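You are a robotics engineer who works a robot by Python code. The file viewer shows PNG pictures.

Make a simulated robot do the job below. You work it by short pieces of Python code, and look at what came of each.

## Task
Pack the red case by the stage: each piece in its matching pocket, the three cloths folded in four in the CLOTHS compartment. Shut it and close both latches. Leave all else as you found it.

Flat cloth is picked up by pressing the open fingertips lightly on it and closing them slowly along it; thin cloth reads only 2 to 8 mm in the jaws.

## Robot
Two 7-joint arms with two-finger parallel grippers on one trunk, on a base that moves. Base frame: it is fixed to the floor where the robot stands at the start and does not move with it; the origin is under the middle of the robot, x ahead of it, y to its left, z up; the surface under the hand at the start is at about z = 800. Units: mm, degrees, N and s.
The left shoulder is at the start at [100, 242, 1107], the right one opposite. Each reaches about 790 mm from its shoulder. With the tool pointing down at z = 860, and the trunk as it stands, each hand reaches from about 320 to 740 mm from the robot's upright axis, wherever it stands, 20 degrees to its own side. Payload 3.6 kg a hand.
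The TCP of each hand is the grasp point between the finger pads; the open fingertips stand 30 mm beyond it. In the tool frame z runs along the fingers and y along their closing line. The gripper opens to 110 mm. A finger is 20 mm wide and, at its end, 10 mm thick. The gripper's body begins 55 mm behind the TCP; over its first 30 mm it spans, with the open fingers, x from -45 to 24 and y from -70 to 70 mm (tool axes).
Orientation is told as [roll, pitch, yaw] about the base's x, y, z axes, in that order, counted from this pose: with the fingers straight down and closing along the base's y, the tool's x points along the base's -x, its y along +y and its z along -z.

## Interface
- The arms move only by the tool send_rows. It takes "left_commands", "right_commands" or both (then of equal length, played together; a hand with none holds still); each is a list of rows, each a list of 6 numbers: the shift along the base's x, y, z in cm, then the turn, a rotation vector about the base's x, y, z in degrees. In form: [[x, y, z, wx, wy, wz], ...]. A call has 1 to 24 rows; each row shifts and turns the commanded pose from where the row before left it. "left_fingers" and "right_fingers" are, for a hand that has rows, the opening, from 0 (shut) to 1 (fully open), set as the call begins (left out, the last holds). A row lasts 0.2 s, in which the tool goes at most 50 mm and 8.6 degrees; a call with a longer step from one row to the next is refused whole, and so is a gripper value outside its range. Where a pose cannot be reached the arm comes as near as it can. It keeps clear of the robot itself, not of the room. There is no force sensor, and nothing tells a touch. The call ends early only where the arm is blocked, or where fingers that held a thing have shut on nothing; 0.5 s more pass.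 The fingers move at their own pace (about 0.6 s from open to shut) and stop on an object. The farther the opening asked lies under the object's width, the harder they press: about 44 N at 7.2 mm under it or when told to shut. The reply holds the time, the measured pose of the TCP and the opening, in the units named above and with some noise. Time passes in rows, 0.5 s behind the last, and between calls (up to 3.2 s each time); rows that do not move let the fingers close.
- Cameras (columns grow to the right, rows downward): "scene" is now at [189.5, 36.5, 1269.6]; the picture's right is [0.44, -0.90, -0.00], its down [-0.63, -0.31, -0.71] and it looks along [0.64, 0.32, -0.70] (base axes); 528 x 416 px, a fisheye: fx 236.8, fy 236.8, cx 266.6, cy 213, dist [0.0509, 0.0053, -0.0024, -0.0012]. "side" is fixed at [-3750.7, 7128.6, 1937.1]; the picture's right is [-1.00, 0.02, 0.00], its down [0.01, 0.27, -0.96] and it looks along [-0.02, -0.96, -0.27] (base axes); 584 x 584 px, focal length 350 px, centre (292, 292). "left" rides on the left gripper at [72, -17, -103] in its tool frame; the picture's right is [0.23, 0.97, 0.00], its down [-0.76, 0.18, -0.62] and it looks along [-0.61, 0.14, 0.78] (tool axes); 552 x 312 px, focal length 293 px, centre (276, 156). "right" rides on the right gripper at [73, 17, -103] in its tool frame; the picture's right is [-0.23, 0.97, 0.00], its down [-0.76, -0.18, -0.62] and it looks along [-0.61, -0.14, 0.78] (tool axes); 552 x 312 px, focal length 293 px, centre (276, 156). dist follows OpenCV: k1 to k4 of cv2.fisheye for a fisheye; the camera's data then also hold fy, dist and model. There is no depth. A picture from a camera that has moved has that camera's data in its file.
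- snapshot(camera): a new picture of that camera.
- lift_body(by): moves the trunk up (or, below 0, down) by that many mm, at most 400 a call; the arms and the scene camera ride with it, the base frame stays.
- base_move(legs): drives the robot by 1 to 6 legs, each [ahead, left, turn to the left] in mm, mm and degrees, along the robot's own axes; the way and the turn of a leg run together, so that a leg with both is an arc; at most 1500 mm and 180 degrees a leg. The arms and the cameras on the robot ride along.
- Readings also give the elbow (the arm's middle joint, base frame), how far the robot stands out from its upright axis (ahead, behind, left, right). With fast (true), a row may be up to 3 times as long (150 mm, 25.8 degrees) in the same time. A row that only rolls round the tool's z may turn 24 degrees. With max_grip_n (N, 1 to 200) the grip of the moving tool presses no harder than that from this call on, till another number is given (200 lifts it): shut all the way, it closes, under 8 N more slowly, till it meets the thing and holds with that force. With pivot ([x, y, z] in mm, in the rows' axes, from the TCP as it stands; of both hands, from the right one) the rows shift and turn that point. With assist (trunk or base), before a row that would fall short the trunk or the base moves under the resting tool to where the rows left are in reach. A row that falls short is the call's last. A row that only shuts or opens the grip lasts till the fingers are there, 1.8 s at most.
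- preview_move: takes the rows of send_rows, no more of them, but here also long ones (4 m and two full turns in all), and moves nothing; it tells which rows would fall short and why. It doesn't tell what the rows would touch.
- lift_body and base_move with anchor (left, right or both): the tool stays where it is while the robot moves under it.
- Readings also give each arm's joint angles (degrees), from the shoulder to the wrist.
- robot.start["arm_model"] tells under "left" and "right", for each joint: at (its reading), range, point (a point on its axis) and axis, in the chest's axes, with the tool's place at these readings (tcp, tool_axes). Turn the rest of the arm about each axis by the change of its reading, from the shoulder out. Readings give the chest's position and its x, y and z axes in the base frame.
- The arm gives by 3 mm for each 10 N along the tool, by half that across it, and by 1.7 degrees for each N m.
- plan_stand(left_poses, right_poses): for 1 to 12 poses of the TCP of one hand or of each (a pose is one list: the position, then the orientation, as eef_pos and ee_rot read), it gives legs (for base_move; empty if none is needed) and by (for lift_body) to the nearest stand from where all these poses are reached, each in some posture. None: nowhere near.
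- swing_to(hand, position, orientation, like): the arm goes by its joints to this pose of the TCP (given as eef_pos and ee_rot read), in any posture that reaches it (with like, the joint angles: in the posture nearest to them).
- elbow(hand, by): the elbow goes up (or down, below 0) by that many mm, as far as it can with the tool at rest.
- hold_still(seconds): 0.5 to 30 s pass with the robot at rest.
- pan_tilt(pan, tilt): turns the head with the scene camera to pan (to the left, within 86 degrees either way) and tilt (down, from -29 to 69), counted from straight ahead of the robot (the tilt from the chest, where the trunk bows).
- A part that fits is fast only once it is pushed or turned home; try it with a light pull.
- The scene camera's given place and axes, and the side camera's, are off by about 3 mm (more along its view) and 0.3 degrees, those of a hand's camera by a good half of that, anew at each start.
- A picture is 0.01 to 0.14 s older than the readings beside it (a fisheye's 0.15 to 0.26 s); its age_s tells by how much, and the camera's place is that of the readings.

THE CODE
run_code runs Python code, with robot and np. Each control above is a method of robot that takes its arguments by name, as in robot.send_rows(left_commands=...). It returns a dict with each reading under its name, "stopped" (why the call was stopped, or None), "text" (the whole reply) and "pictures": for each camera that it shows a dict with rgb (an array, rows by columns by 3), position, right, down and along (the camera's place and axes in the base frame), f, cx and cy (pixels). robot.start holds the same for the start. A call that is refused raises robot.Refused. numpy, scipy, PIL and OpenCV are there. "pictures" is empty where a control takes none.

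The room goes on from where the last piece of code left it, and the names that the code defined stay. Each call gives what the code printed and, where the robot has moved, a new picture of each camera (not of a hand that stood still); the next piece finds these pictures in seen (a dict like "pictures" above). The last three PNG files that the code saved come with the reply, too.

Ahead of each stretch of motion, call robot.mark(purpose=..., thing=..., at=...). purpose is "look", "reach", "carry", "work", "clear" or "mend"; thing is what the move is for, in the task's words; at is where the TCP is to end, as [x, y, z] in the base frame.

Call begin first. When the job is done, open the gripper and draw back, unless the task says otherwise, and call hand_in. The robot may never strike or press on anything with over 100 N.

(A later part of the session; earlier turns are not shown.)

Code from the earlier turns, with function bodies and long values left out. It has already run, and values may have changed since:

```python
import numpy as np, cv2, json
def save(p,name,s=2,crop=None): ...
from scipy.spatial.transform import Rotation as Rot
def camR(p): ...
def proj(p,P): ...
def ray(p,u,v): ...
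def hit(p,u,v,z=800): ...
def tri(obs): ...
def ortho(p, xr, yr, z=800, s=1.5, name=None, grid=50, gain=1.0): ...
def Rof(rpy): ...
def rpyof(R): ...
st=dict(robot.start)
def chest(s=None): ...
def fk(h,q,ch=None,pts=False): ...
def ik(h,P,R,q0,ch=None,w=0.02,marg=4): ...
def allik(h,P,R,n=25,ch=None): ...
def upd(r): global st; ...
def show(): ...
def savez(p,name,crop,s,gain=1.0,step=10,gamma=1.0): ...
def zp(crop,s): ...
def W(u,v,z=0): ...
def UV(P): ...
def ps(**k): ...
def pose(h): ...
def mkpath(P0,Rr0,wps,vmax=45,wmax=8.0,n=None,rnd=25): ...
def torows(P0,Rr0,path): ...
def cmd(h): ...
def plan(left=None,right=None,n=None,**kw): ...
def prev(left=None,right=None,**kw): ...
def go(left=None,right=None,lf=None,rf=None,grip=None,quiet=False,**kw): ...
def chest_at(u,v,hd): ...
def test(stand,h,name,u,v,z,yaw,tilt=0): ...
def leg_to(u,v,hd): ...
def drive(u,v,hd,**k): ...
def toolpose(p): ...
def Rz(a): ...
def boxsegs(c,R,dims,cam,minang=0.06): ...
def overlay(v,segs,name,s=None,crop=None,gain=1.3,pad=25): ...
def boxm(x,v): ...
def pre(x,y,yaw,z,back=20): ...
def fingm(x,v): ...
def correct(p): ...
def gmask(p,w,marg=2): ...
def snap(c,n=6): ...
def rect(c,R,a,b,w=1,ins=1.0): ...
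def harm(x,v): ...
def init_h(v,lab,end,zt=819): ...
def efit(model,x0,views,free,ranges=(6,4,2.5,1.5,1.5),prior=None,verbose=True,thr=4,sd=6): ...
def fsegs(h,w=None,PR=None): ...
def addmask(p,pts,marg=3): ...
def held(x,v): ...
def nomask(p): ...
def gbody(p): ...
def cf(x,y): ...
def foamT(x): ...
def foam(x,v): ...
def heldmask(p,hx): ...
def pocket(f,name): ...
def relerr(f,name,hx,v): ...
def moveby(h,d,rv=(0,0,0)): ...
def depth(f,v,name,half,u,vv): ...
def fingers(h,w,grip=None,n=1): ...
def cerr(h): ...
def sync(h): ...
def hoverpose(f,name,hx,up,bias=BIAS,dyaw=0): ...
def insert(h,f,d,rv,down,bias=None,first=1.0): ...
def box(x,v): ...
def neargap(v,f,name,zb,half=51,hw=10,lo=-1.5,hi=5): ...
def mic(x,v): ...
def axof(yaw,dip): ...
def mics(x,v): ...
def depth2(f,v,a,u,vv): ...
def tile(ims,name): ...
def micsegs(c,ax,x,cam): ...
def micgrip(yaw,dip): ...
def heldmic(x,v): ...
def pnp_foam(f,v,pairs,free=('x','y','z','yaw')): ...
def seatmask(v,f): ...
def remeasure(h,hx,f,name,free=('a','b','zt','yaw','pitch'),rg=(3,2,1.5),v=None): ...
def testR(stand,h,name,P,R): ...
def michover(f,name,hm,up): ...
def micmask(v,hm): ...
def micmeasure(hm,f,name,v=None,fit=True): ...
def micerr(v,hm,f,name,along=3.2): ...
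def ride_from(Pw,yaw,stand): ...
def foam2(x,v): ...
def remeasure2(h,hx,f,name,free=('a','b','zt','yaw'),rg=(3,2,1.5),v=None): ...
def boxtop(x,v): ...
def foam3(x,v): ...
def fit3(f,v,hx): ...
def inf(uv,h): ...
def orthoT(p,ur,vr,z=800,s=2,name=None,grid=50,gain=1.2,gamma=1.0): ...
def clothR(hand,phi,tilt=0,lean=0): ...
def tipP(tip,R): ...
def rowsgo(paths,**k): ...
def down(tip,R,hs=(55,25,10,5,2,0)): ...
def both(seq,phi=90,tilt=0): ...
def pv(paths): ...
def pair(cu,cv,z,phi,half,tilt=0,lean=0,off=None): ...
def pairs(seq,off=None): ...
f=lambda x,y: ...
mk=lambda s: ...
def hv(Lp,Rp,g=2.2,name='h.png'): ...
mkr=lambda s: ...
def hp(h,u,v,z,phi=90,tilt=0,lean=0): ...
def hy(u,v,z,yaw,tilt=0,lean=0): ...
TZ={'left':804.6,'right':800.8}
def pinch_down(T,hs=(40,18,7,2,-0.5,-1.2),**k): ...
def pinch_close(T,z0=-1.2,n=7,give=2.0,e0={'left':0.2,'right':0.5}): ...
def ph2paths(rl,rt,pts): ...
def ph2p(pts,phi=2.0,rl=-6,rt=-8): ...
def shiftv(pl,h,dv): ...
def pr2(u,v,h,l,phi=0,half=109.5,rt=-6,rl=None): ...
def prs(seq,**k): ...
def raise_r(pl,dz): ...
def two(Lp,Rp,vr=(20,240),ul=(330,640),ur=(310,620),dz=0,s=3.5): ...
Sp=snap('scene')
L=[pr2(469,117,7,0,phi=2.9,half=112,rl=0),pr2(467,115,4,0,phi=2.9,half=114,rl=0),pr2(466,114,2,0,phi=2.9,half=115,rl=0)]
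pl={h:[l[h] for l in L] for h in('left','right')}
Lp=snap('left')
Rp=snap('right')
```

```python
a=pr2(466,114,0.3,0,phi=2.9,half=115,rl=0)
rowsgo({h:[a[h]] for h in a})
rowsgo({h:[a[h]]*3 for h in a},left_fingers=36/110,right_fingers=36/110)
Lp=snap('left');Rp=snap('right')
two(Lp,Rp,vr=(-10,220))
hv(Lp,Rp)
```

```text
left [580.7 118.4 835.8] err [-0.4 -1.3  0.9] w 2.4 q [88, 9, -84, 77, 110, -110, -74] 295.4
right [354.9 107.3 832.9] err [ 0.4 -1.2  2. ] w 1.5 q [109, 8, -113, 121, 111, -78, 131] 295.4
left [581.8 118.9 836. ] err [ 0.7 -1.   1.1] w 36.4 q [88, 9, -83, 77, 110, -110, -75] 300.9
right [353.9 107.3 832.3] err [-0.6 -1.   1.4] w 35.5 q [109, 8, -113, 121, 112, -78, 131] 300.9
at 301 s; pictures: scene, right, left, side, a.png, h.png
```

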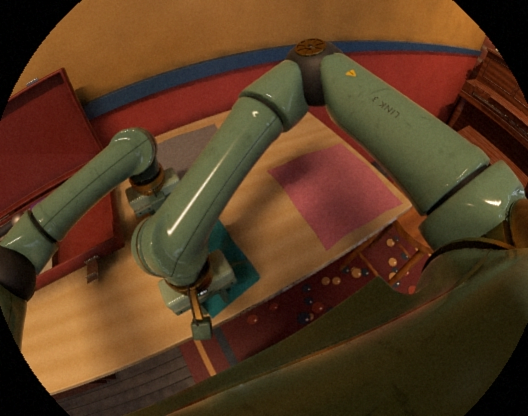

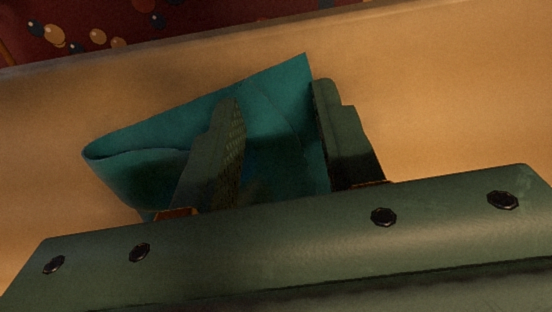

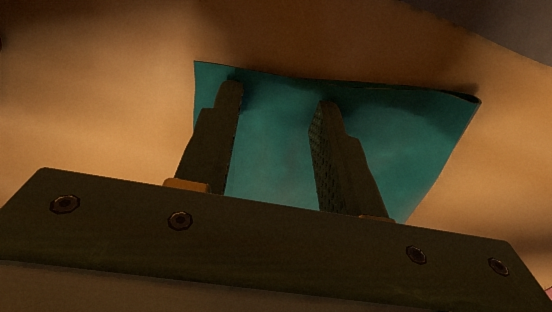

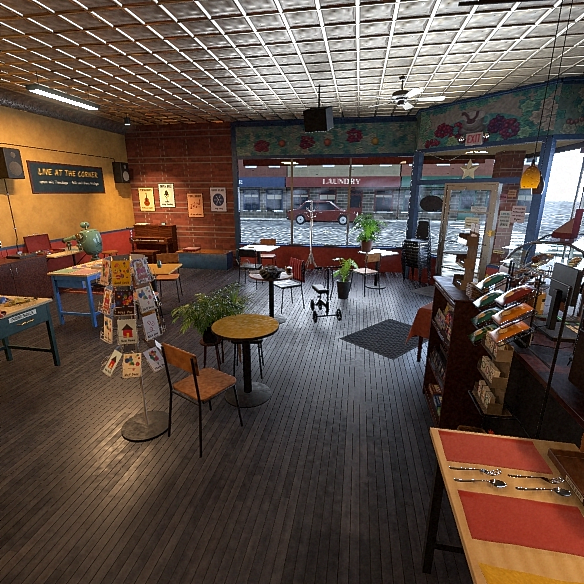

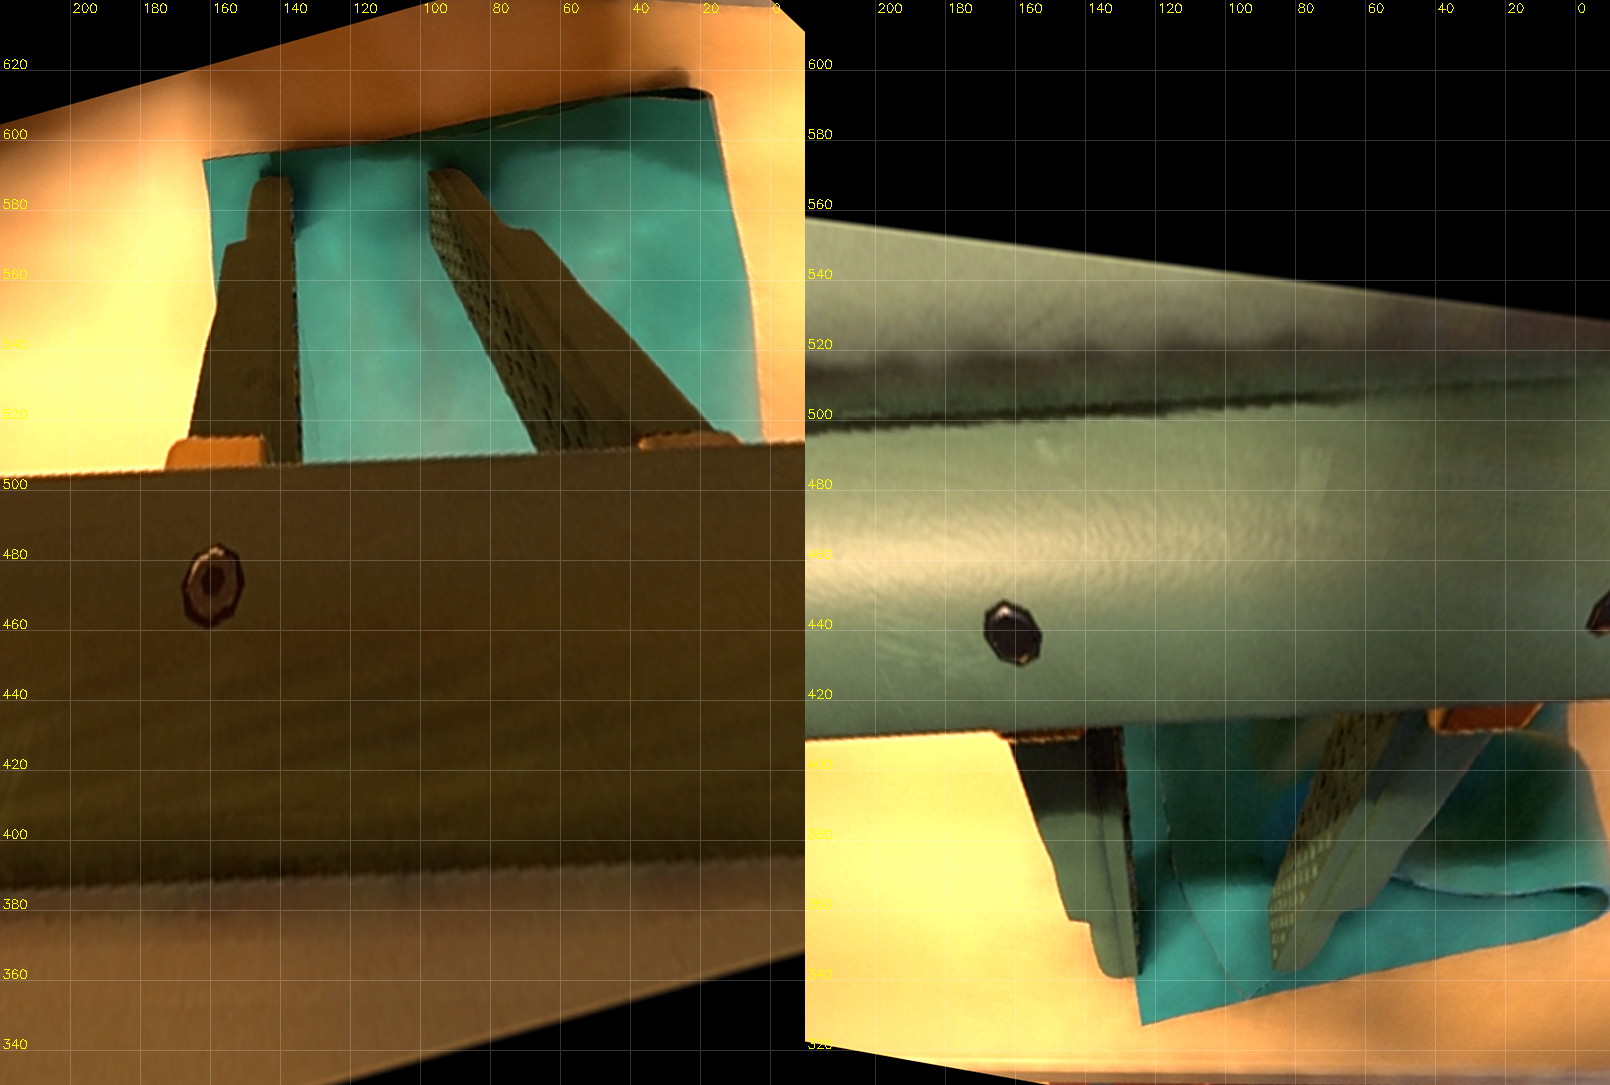

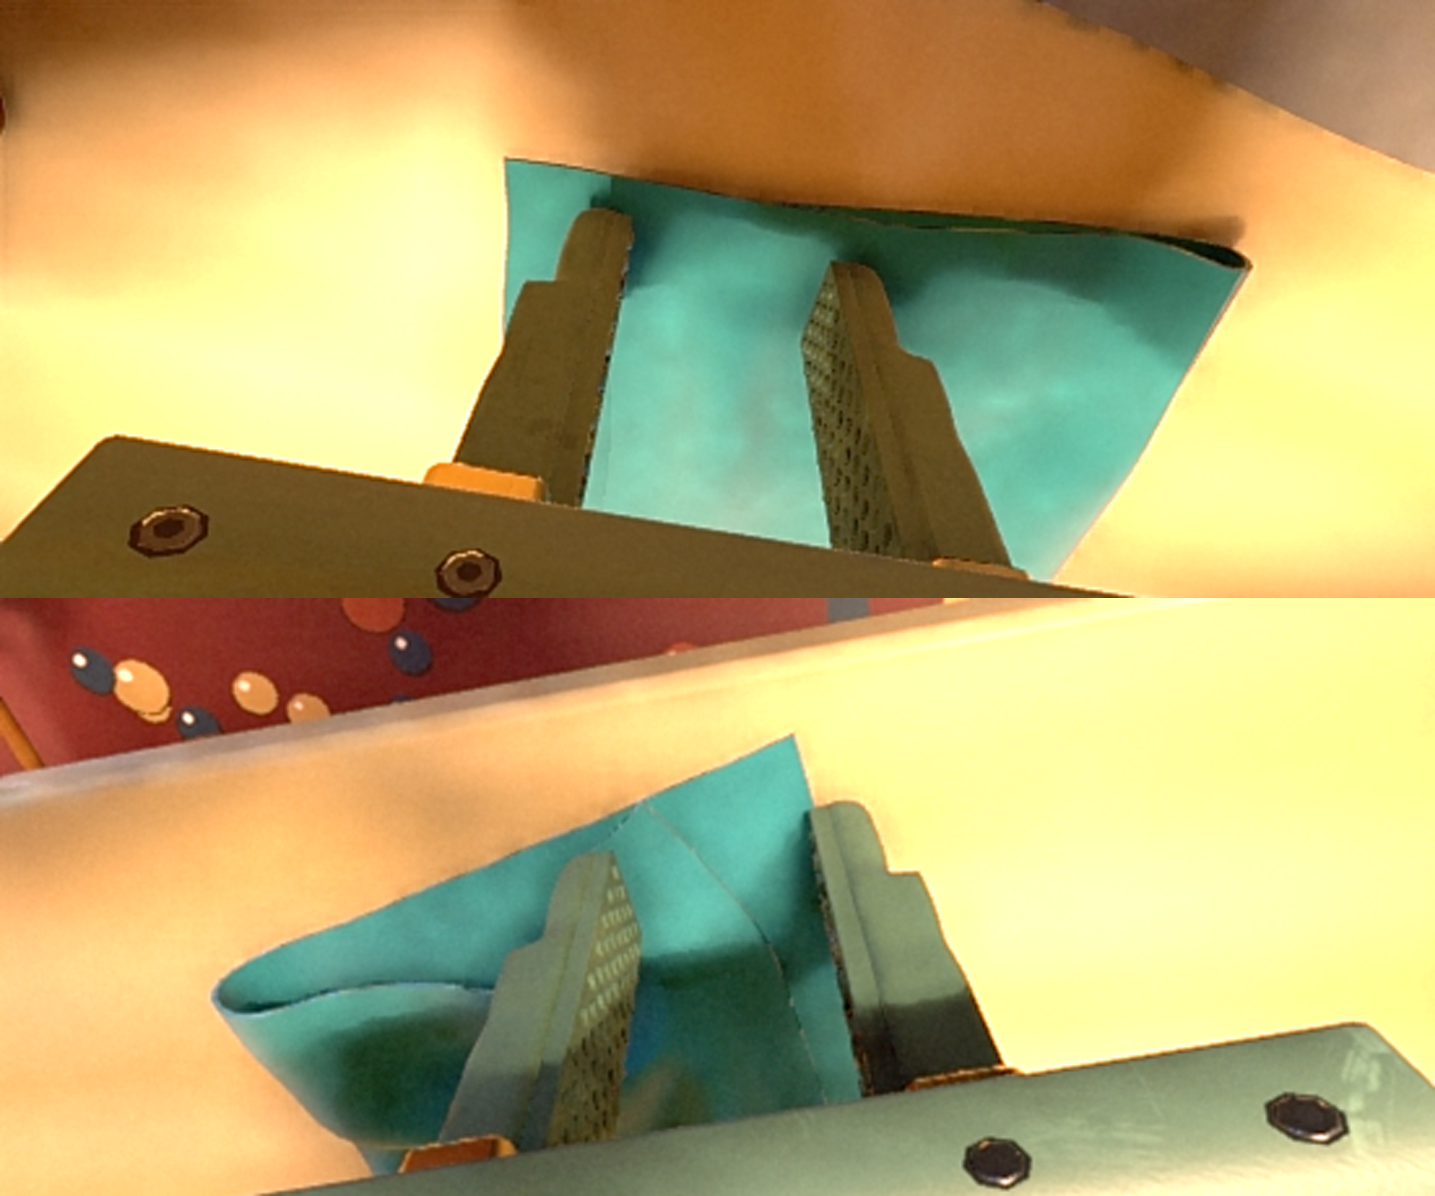

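```python
robot.mark(purpose='reach',thing='teal cloth (second fold)',at=W(470,80,900).tolist())
def mix(u,v,h,phi,half,tl,tr,ll=0,lr=0):
    return {'left':pair(u,v,h,phi,half,tl,ll)['left'],'right':pair(u,v,h,phi,half,tr,lr)['right']}
L=[mix(466,114,6,2.9,115,0,-6),mix(466,114,20,2.9,115,0,-6),mix(468,113,42,6,114,0,-6)]
for k in range(1,13):
    s=k/12
    L.append(mix(468+2*s,113-35*s,42+38*min(1,2*s),6+84*s,114-26*s,0+14*s,-6+16*s))
pl={h:[l[h] for l in L] for h in('left','right')}
print(pv(pl))
print(max(np.linalg.norm(r[3:]) for h in pl for r in torows(*cmd(h),pl[h])))
```

```text
every row is in reach
True
7.1256975736208705
at 301 s; pictures: scene, side
```

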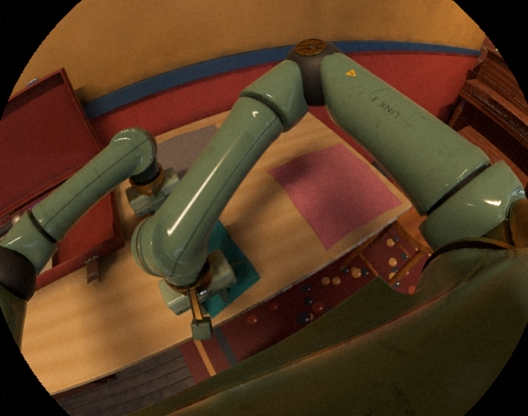

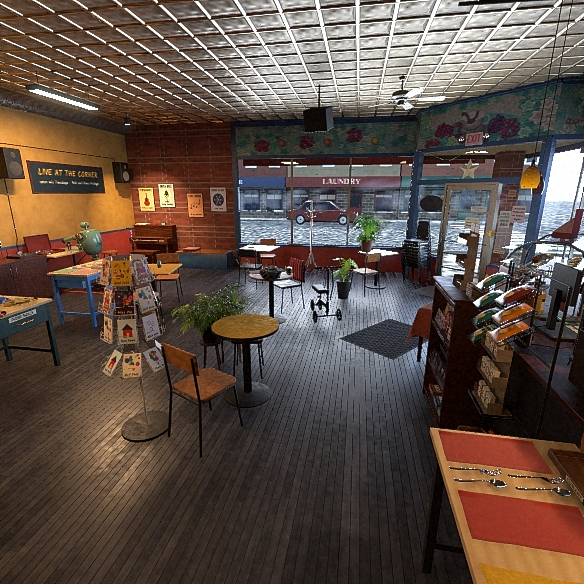

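```python
rowsgo({h:pl[h][:3] for h in pl})
Lp=snap('left');Rp=snap('right')
two(Lp,Rp,vr=(-30,200))
hv(Lp,Rp)
```

```text
left [581.8 123.8 876.5] err [ 0.2 -1.1 -0.1] w 36.4 q [93, 11, -83, 80, 117, -114, -68] 302.1
right [357.3  99.9 873.3] err [-0.7 -1.4  0.7] w 35.5 q [114, 10, -109, 124, 119, -81, 127] 302.1
at 302 s; pictures: scene, right, left, side, a.png, h.png
```

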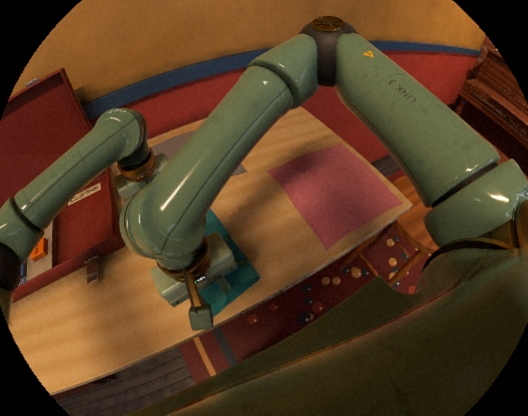

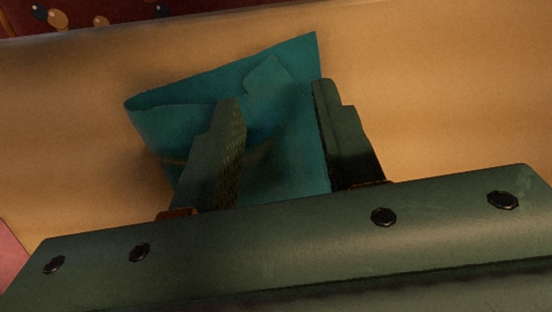

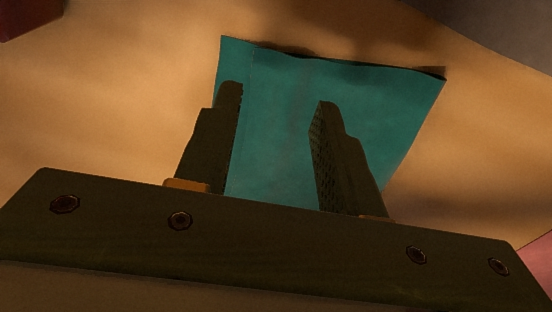

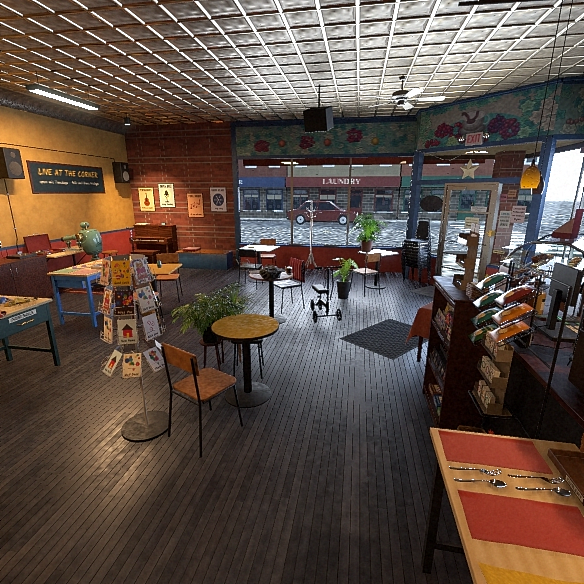

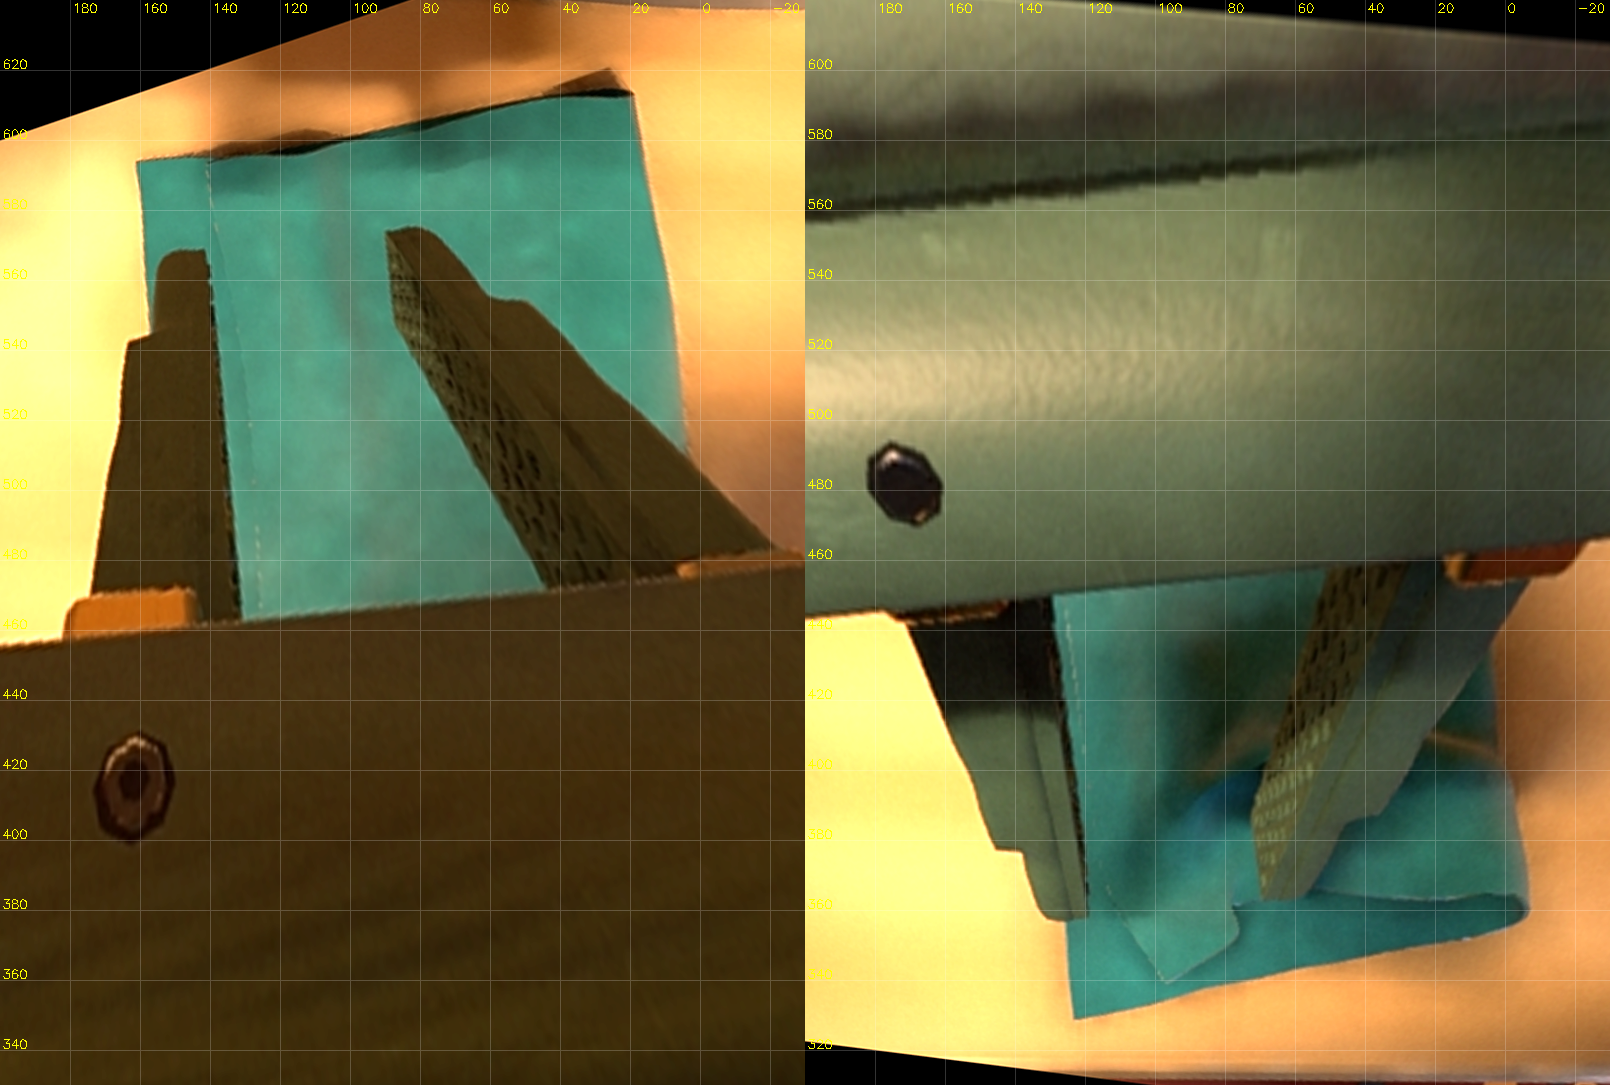

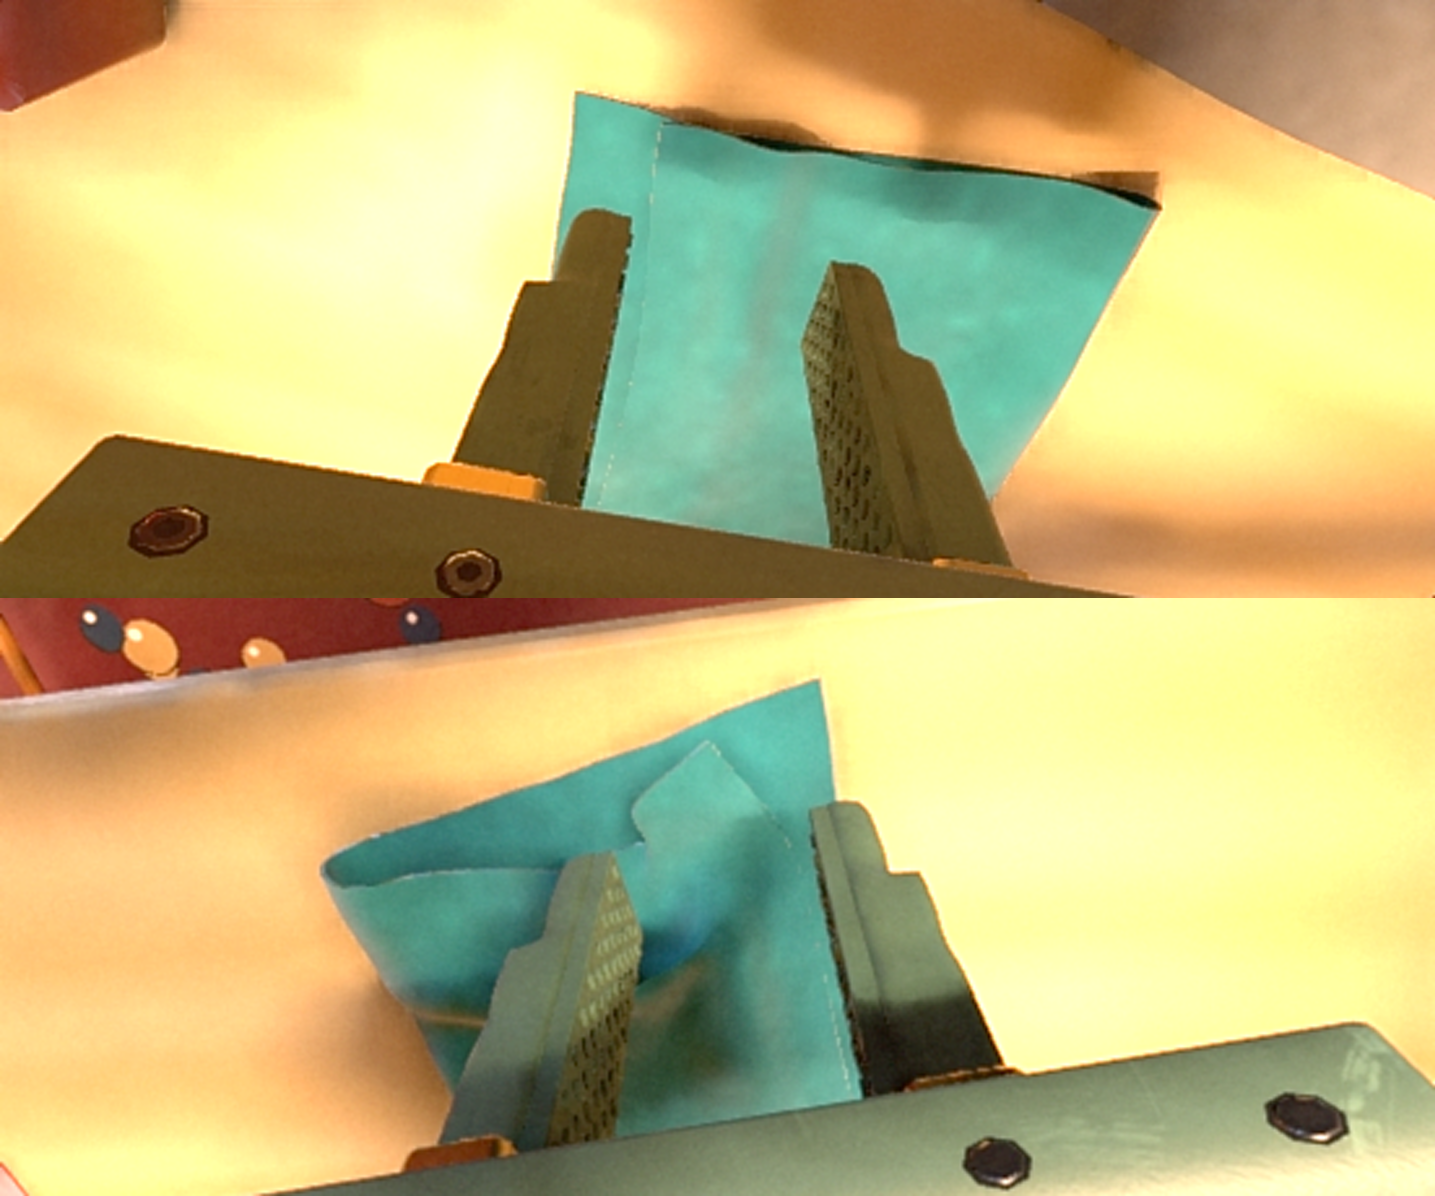

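```python
rowsgo({h:pl[h][3:] for h in pl},left_fingers=70/110,right_fingers=70/110)
Lp=snap('left');Rp=snap('right')
two(Lp,Rp,vr=(-30,200),ul=(315,630),ur=(315,630))
hv(Lp,Rp)
```

```text
left [469.9 172.  914.4] err [-0.4 -1.2  0.7] w 70.4 q [102, 34, -92, 119, 116, -88, 21] 305.8
right [470.3 -16.5 911.1] err [ 0.1 -1.3  0.8] w 69.5 q [102, 44, -92, 123, 119, -94, 17] 305.8
at 306 s; pictures: scene, right, left, side, a.png, h.png
```

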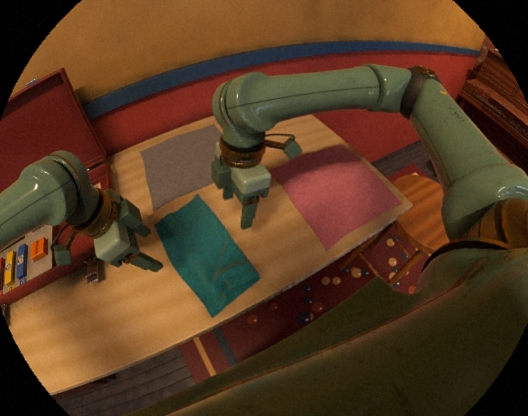

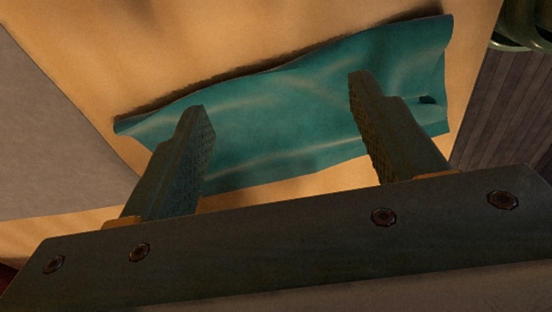

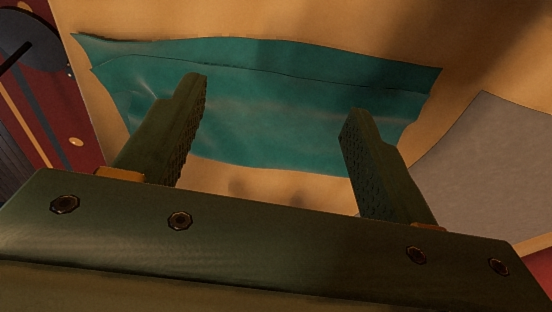

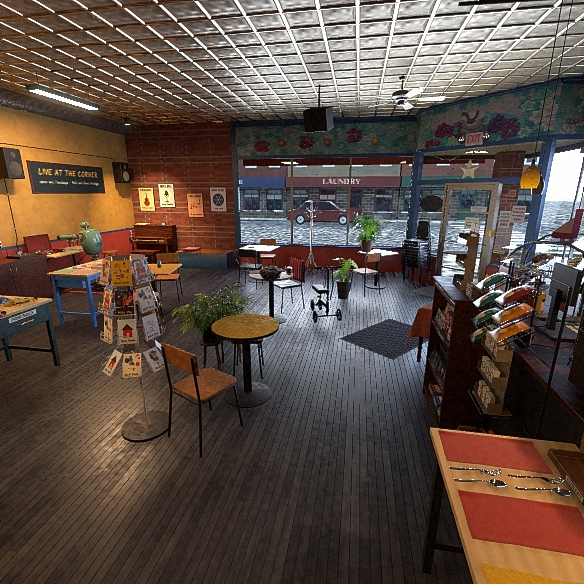

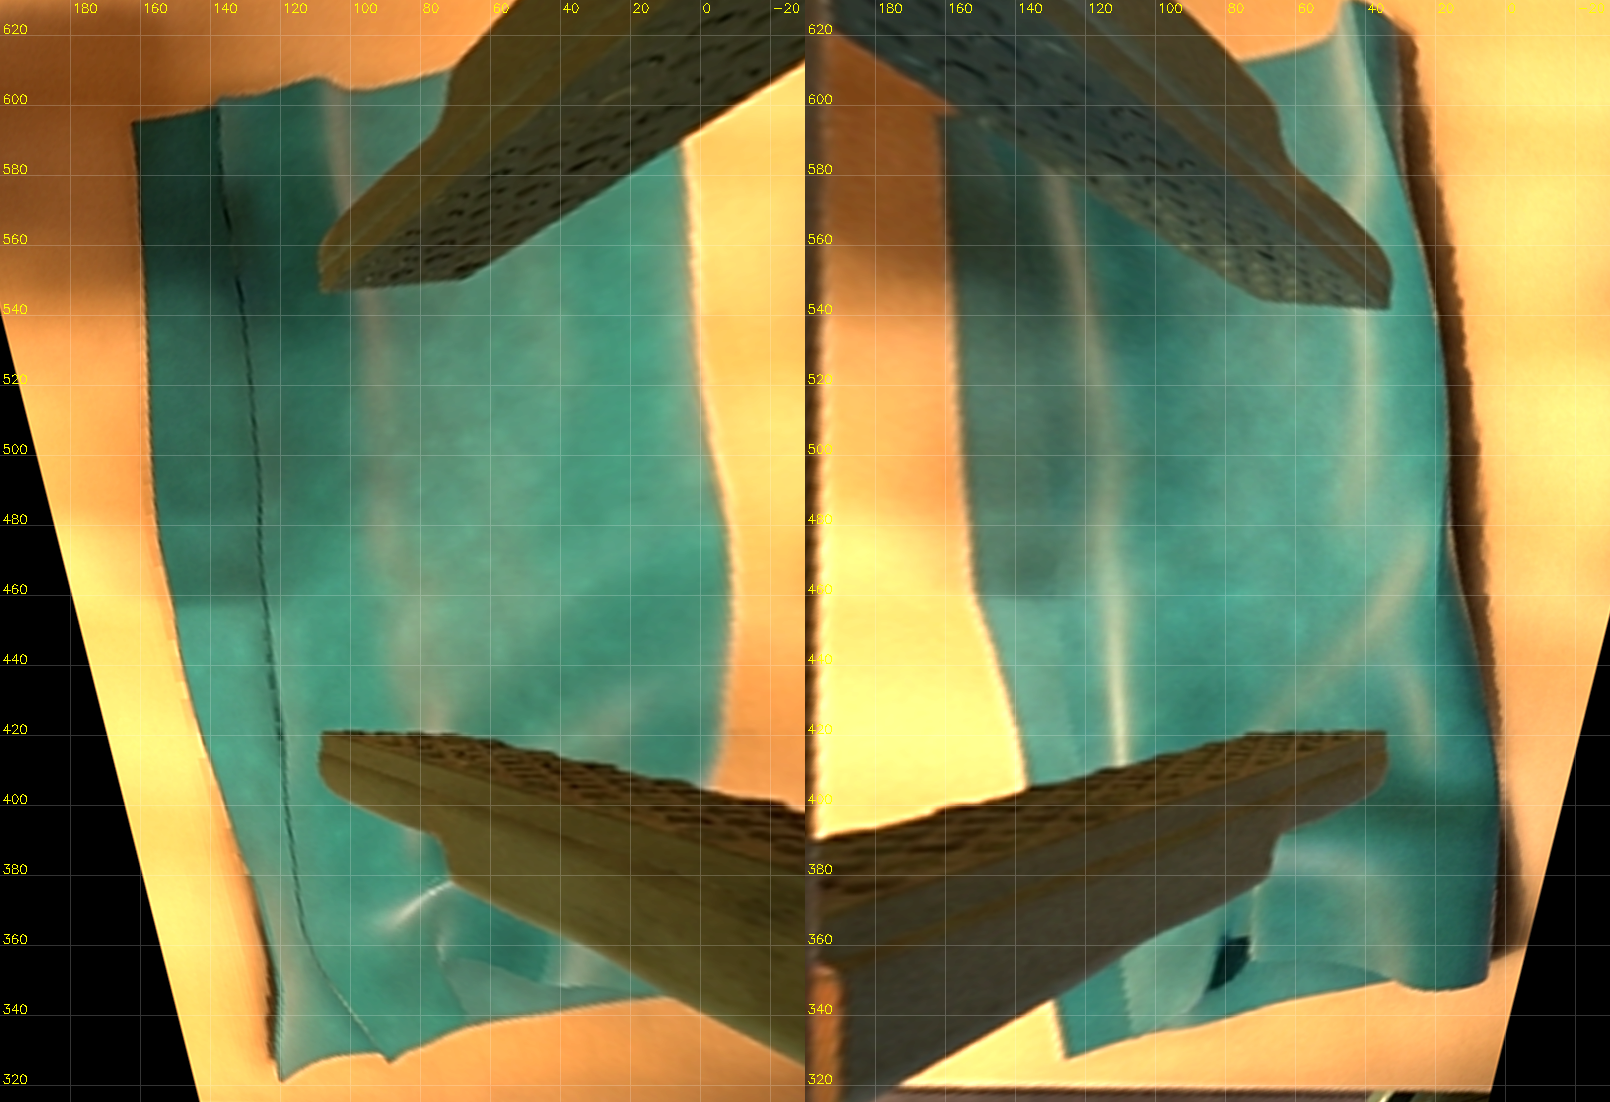

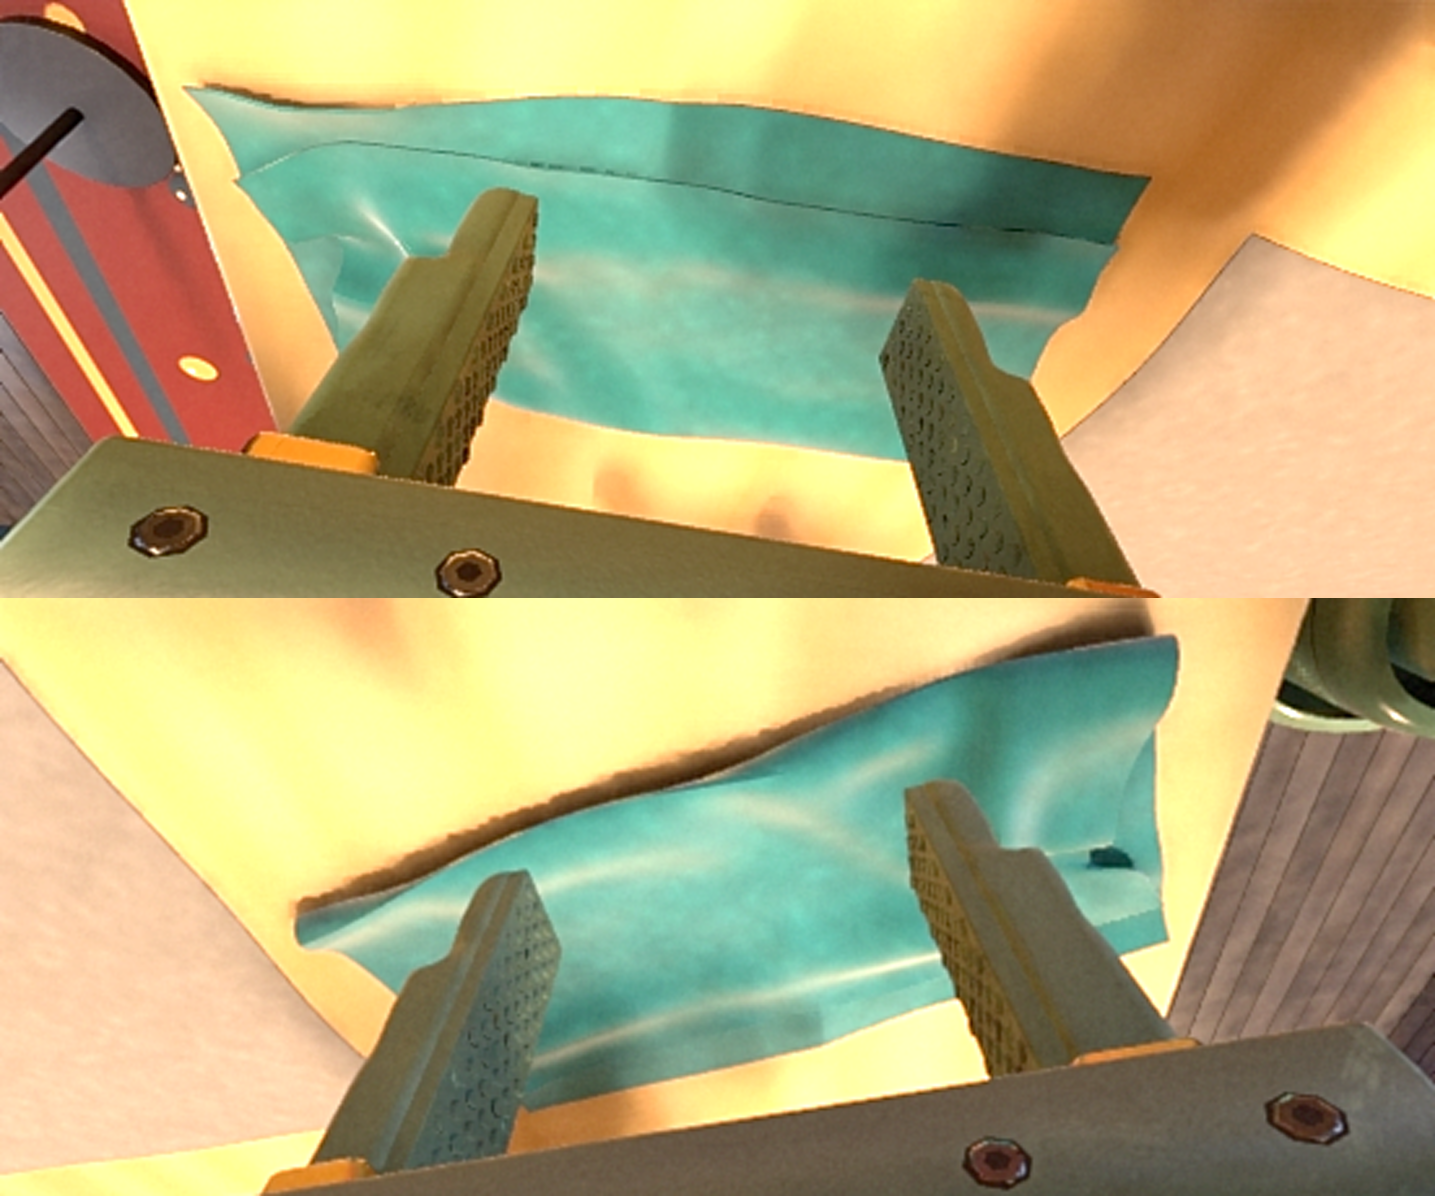

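```python
T={'left':(463,144,-82,2,0),'right':(485,28,98,8,0)}
pl={h:[hy(t[0],t[1]+(1 if h=='left' else -1)*d,TZ[h]+z,t[2],t[3]+e*(1 if h=='left' else .2),0) for z,d,e in ((62,18,8),(42,8,4),(24,1,1),(15,0,0))] for h,t in T.items()}
print(pv(pl))
print(max(np.linalg.norm(r[3:]) for h in pl for r in torows(*cmd(h),pl[h])))
if pv(pl):
    rowsgo(pl,left_fingers=56/110,right_fingers=56/110)
    Lp=snap('left');Rp=snap('right')
    two(Lp,Rp,vr=(-30,200),ul=(340,600),ur=(340,600))
    hv(Lp,Rp)
```

```text
every row is in reach
True
8.942818091649432
every row is in reach
Traceback (most recent call last):
  File "code170", line 7, in <module>
    rowsgo(pl,left_fingers=56/110,right_fingers=56/110)
    ~~~~~~^^^^^^^^^^^^^^^^^^^^^^^^^^^^^^^^^^^^^^^^^^^^^
  File "code89", line 7, in rowsgo
    r=upd(robot.send_rows(**a,**k))
          ~~~~~~~~~~~~~~~^^^^^^^^^
Refused: row 1 steps farther than a row can; nothing moved
at 306 s; pictures: scene, side
```

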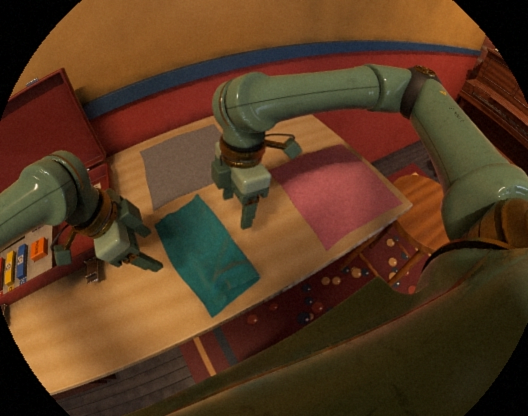

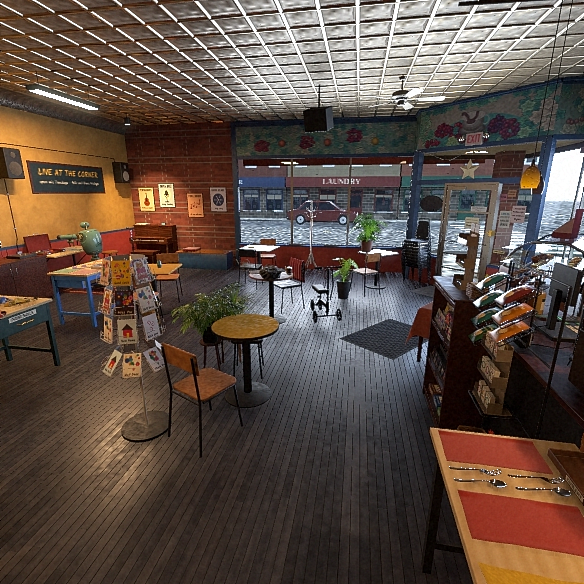

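```python
from scipy.spatial.transform import Slerp
def fit(paths,lim=(48,8.2)):
    """subdivide steps (jointly for both hands) that exceed a row's limits"""
    hs=list(paths);out={h:[] for h in hs};cur={h:cmd(h) for h in hs}
    for i in range(len(paths[hs[0]])):
        n=1
        for h in hs:
            P,R=paths[h][i];P0,R0=cur[h]
            n=max(n,int(np.ceil(np.linalg.norm(P-P0)/lim[0])),int(np.ceil(np.degrees(Rot.from_matrix(R@R0.T).magnitude())/lim[1])))
        for h in hs:
            P,R=paths[h][i];P0,R0=cur[h];rv=Rot.from_matrix(R@R0.T).as_rotvec()
            for k in range(1,n+1): out[h].append((P0+(P-P0)*k/n,Rot.from_rotvec(rv*k/n).as_matrix()@R0))
            cur[h]=(P,R)
    return out
pl=fit(pl)
if pv(pl):
    rowsgo(pl,left_fingers=56/110,right_fingers=56/110)
    Lp=snap('left');Rp=snap('right')
    two(Lp,Rp,vr=(-30,200),ul=(340,600),ur=(340,600))
    hv(Lp,Rp)
```

```text
every row is in reach
left [462.6 143.4 849.6] err [-0.6 -1.6  0. ] w 55.9 q [102, 20, -102, 112, 111, -92, 37] 307.3
right [485.8  23.4 846.3] err [ 0.1 -0.5  0.8] w 57.6 q [94, 34, -94, 114, 109, -92, 10] 307.3
at 307 s; pictures: scene, right, left, side, a.png, h.png
```

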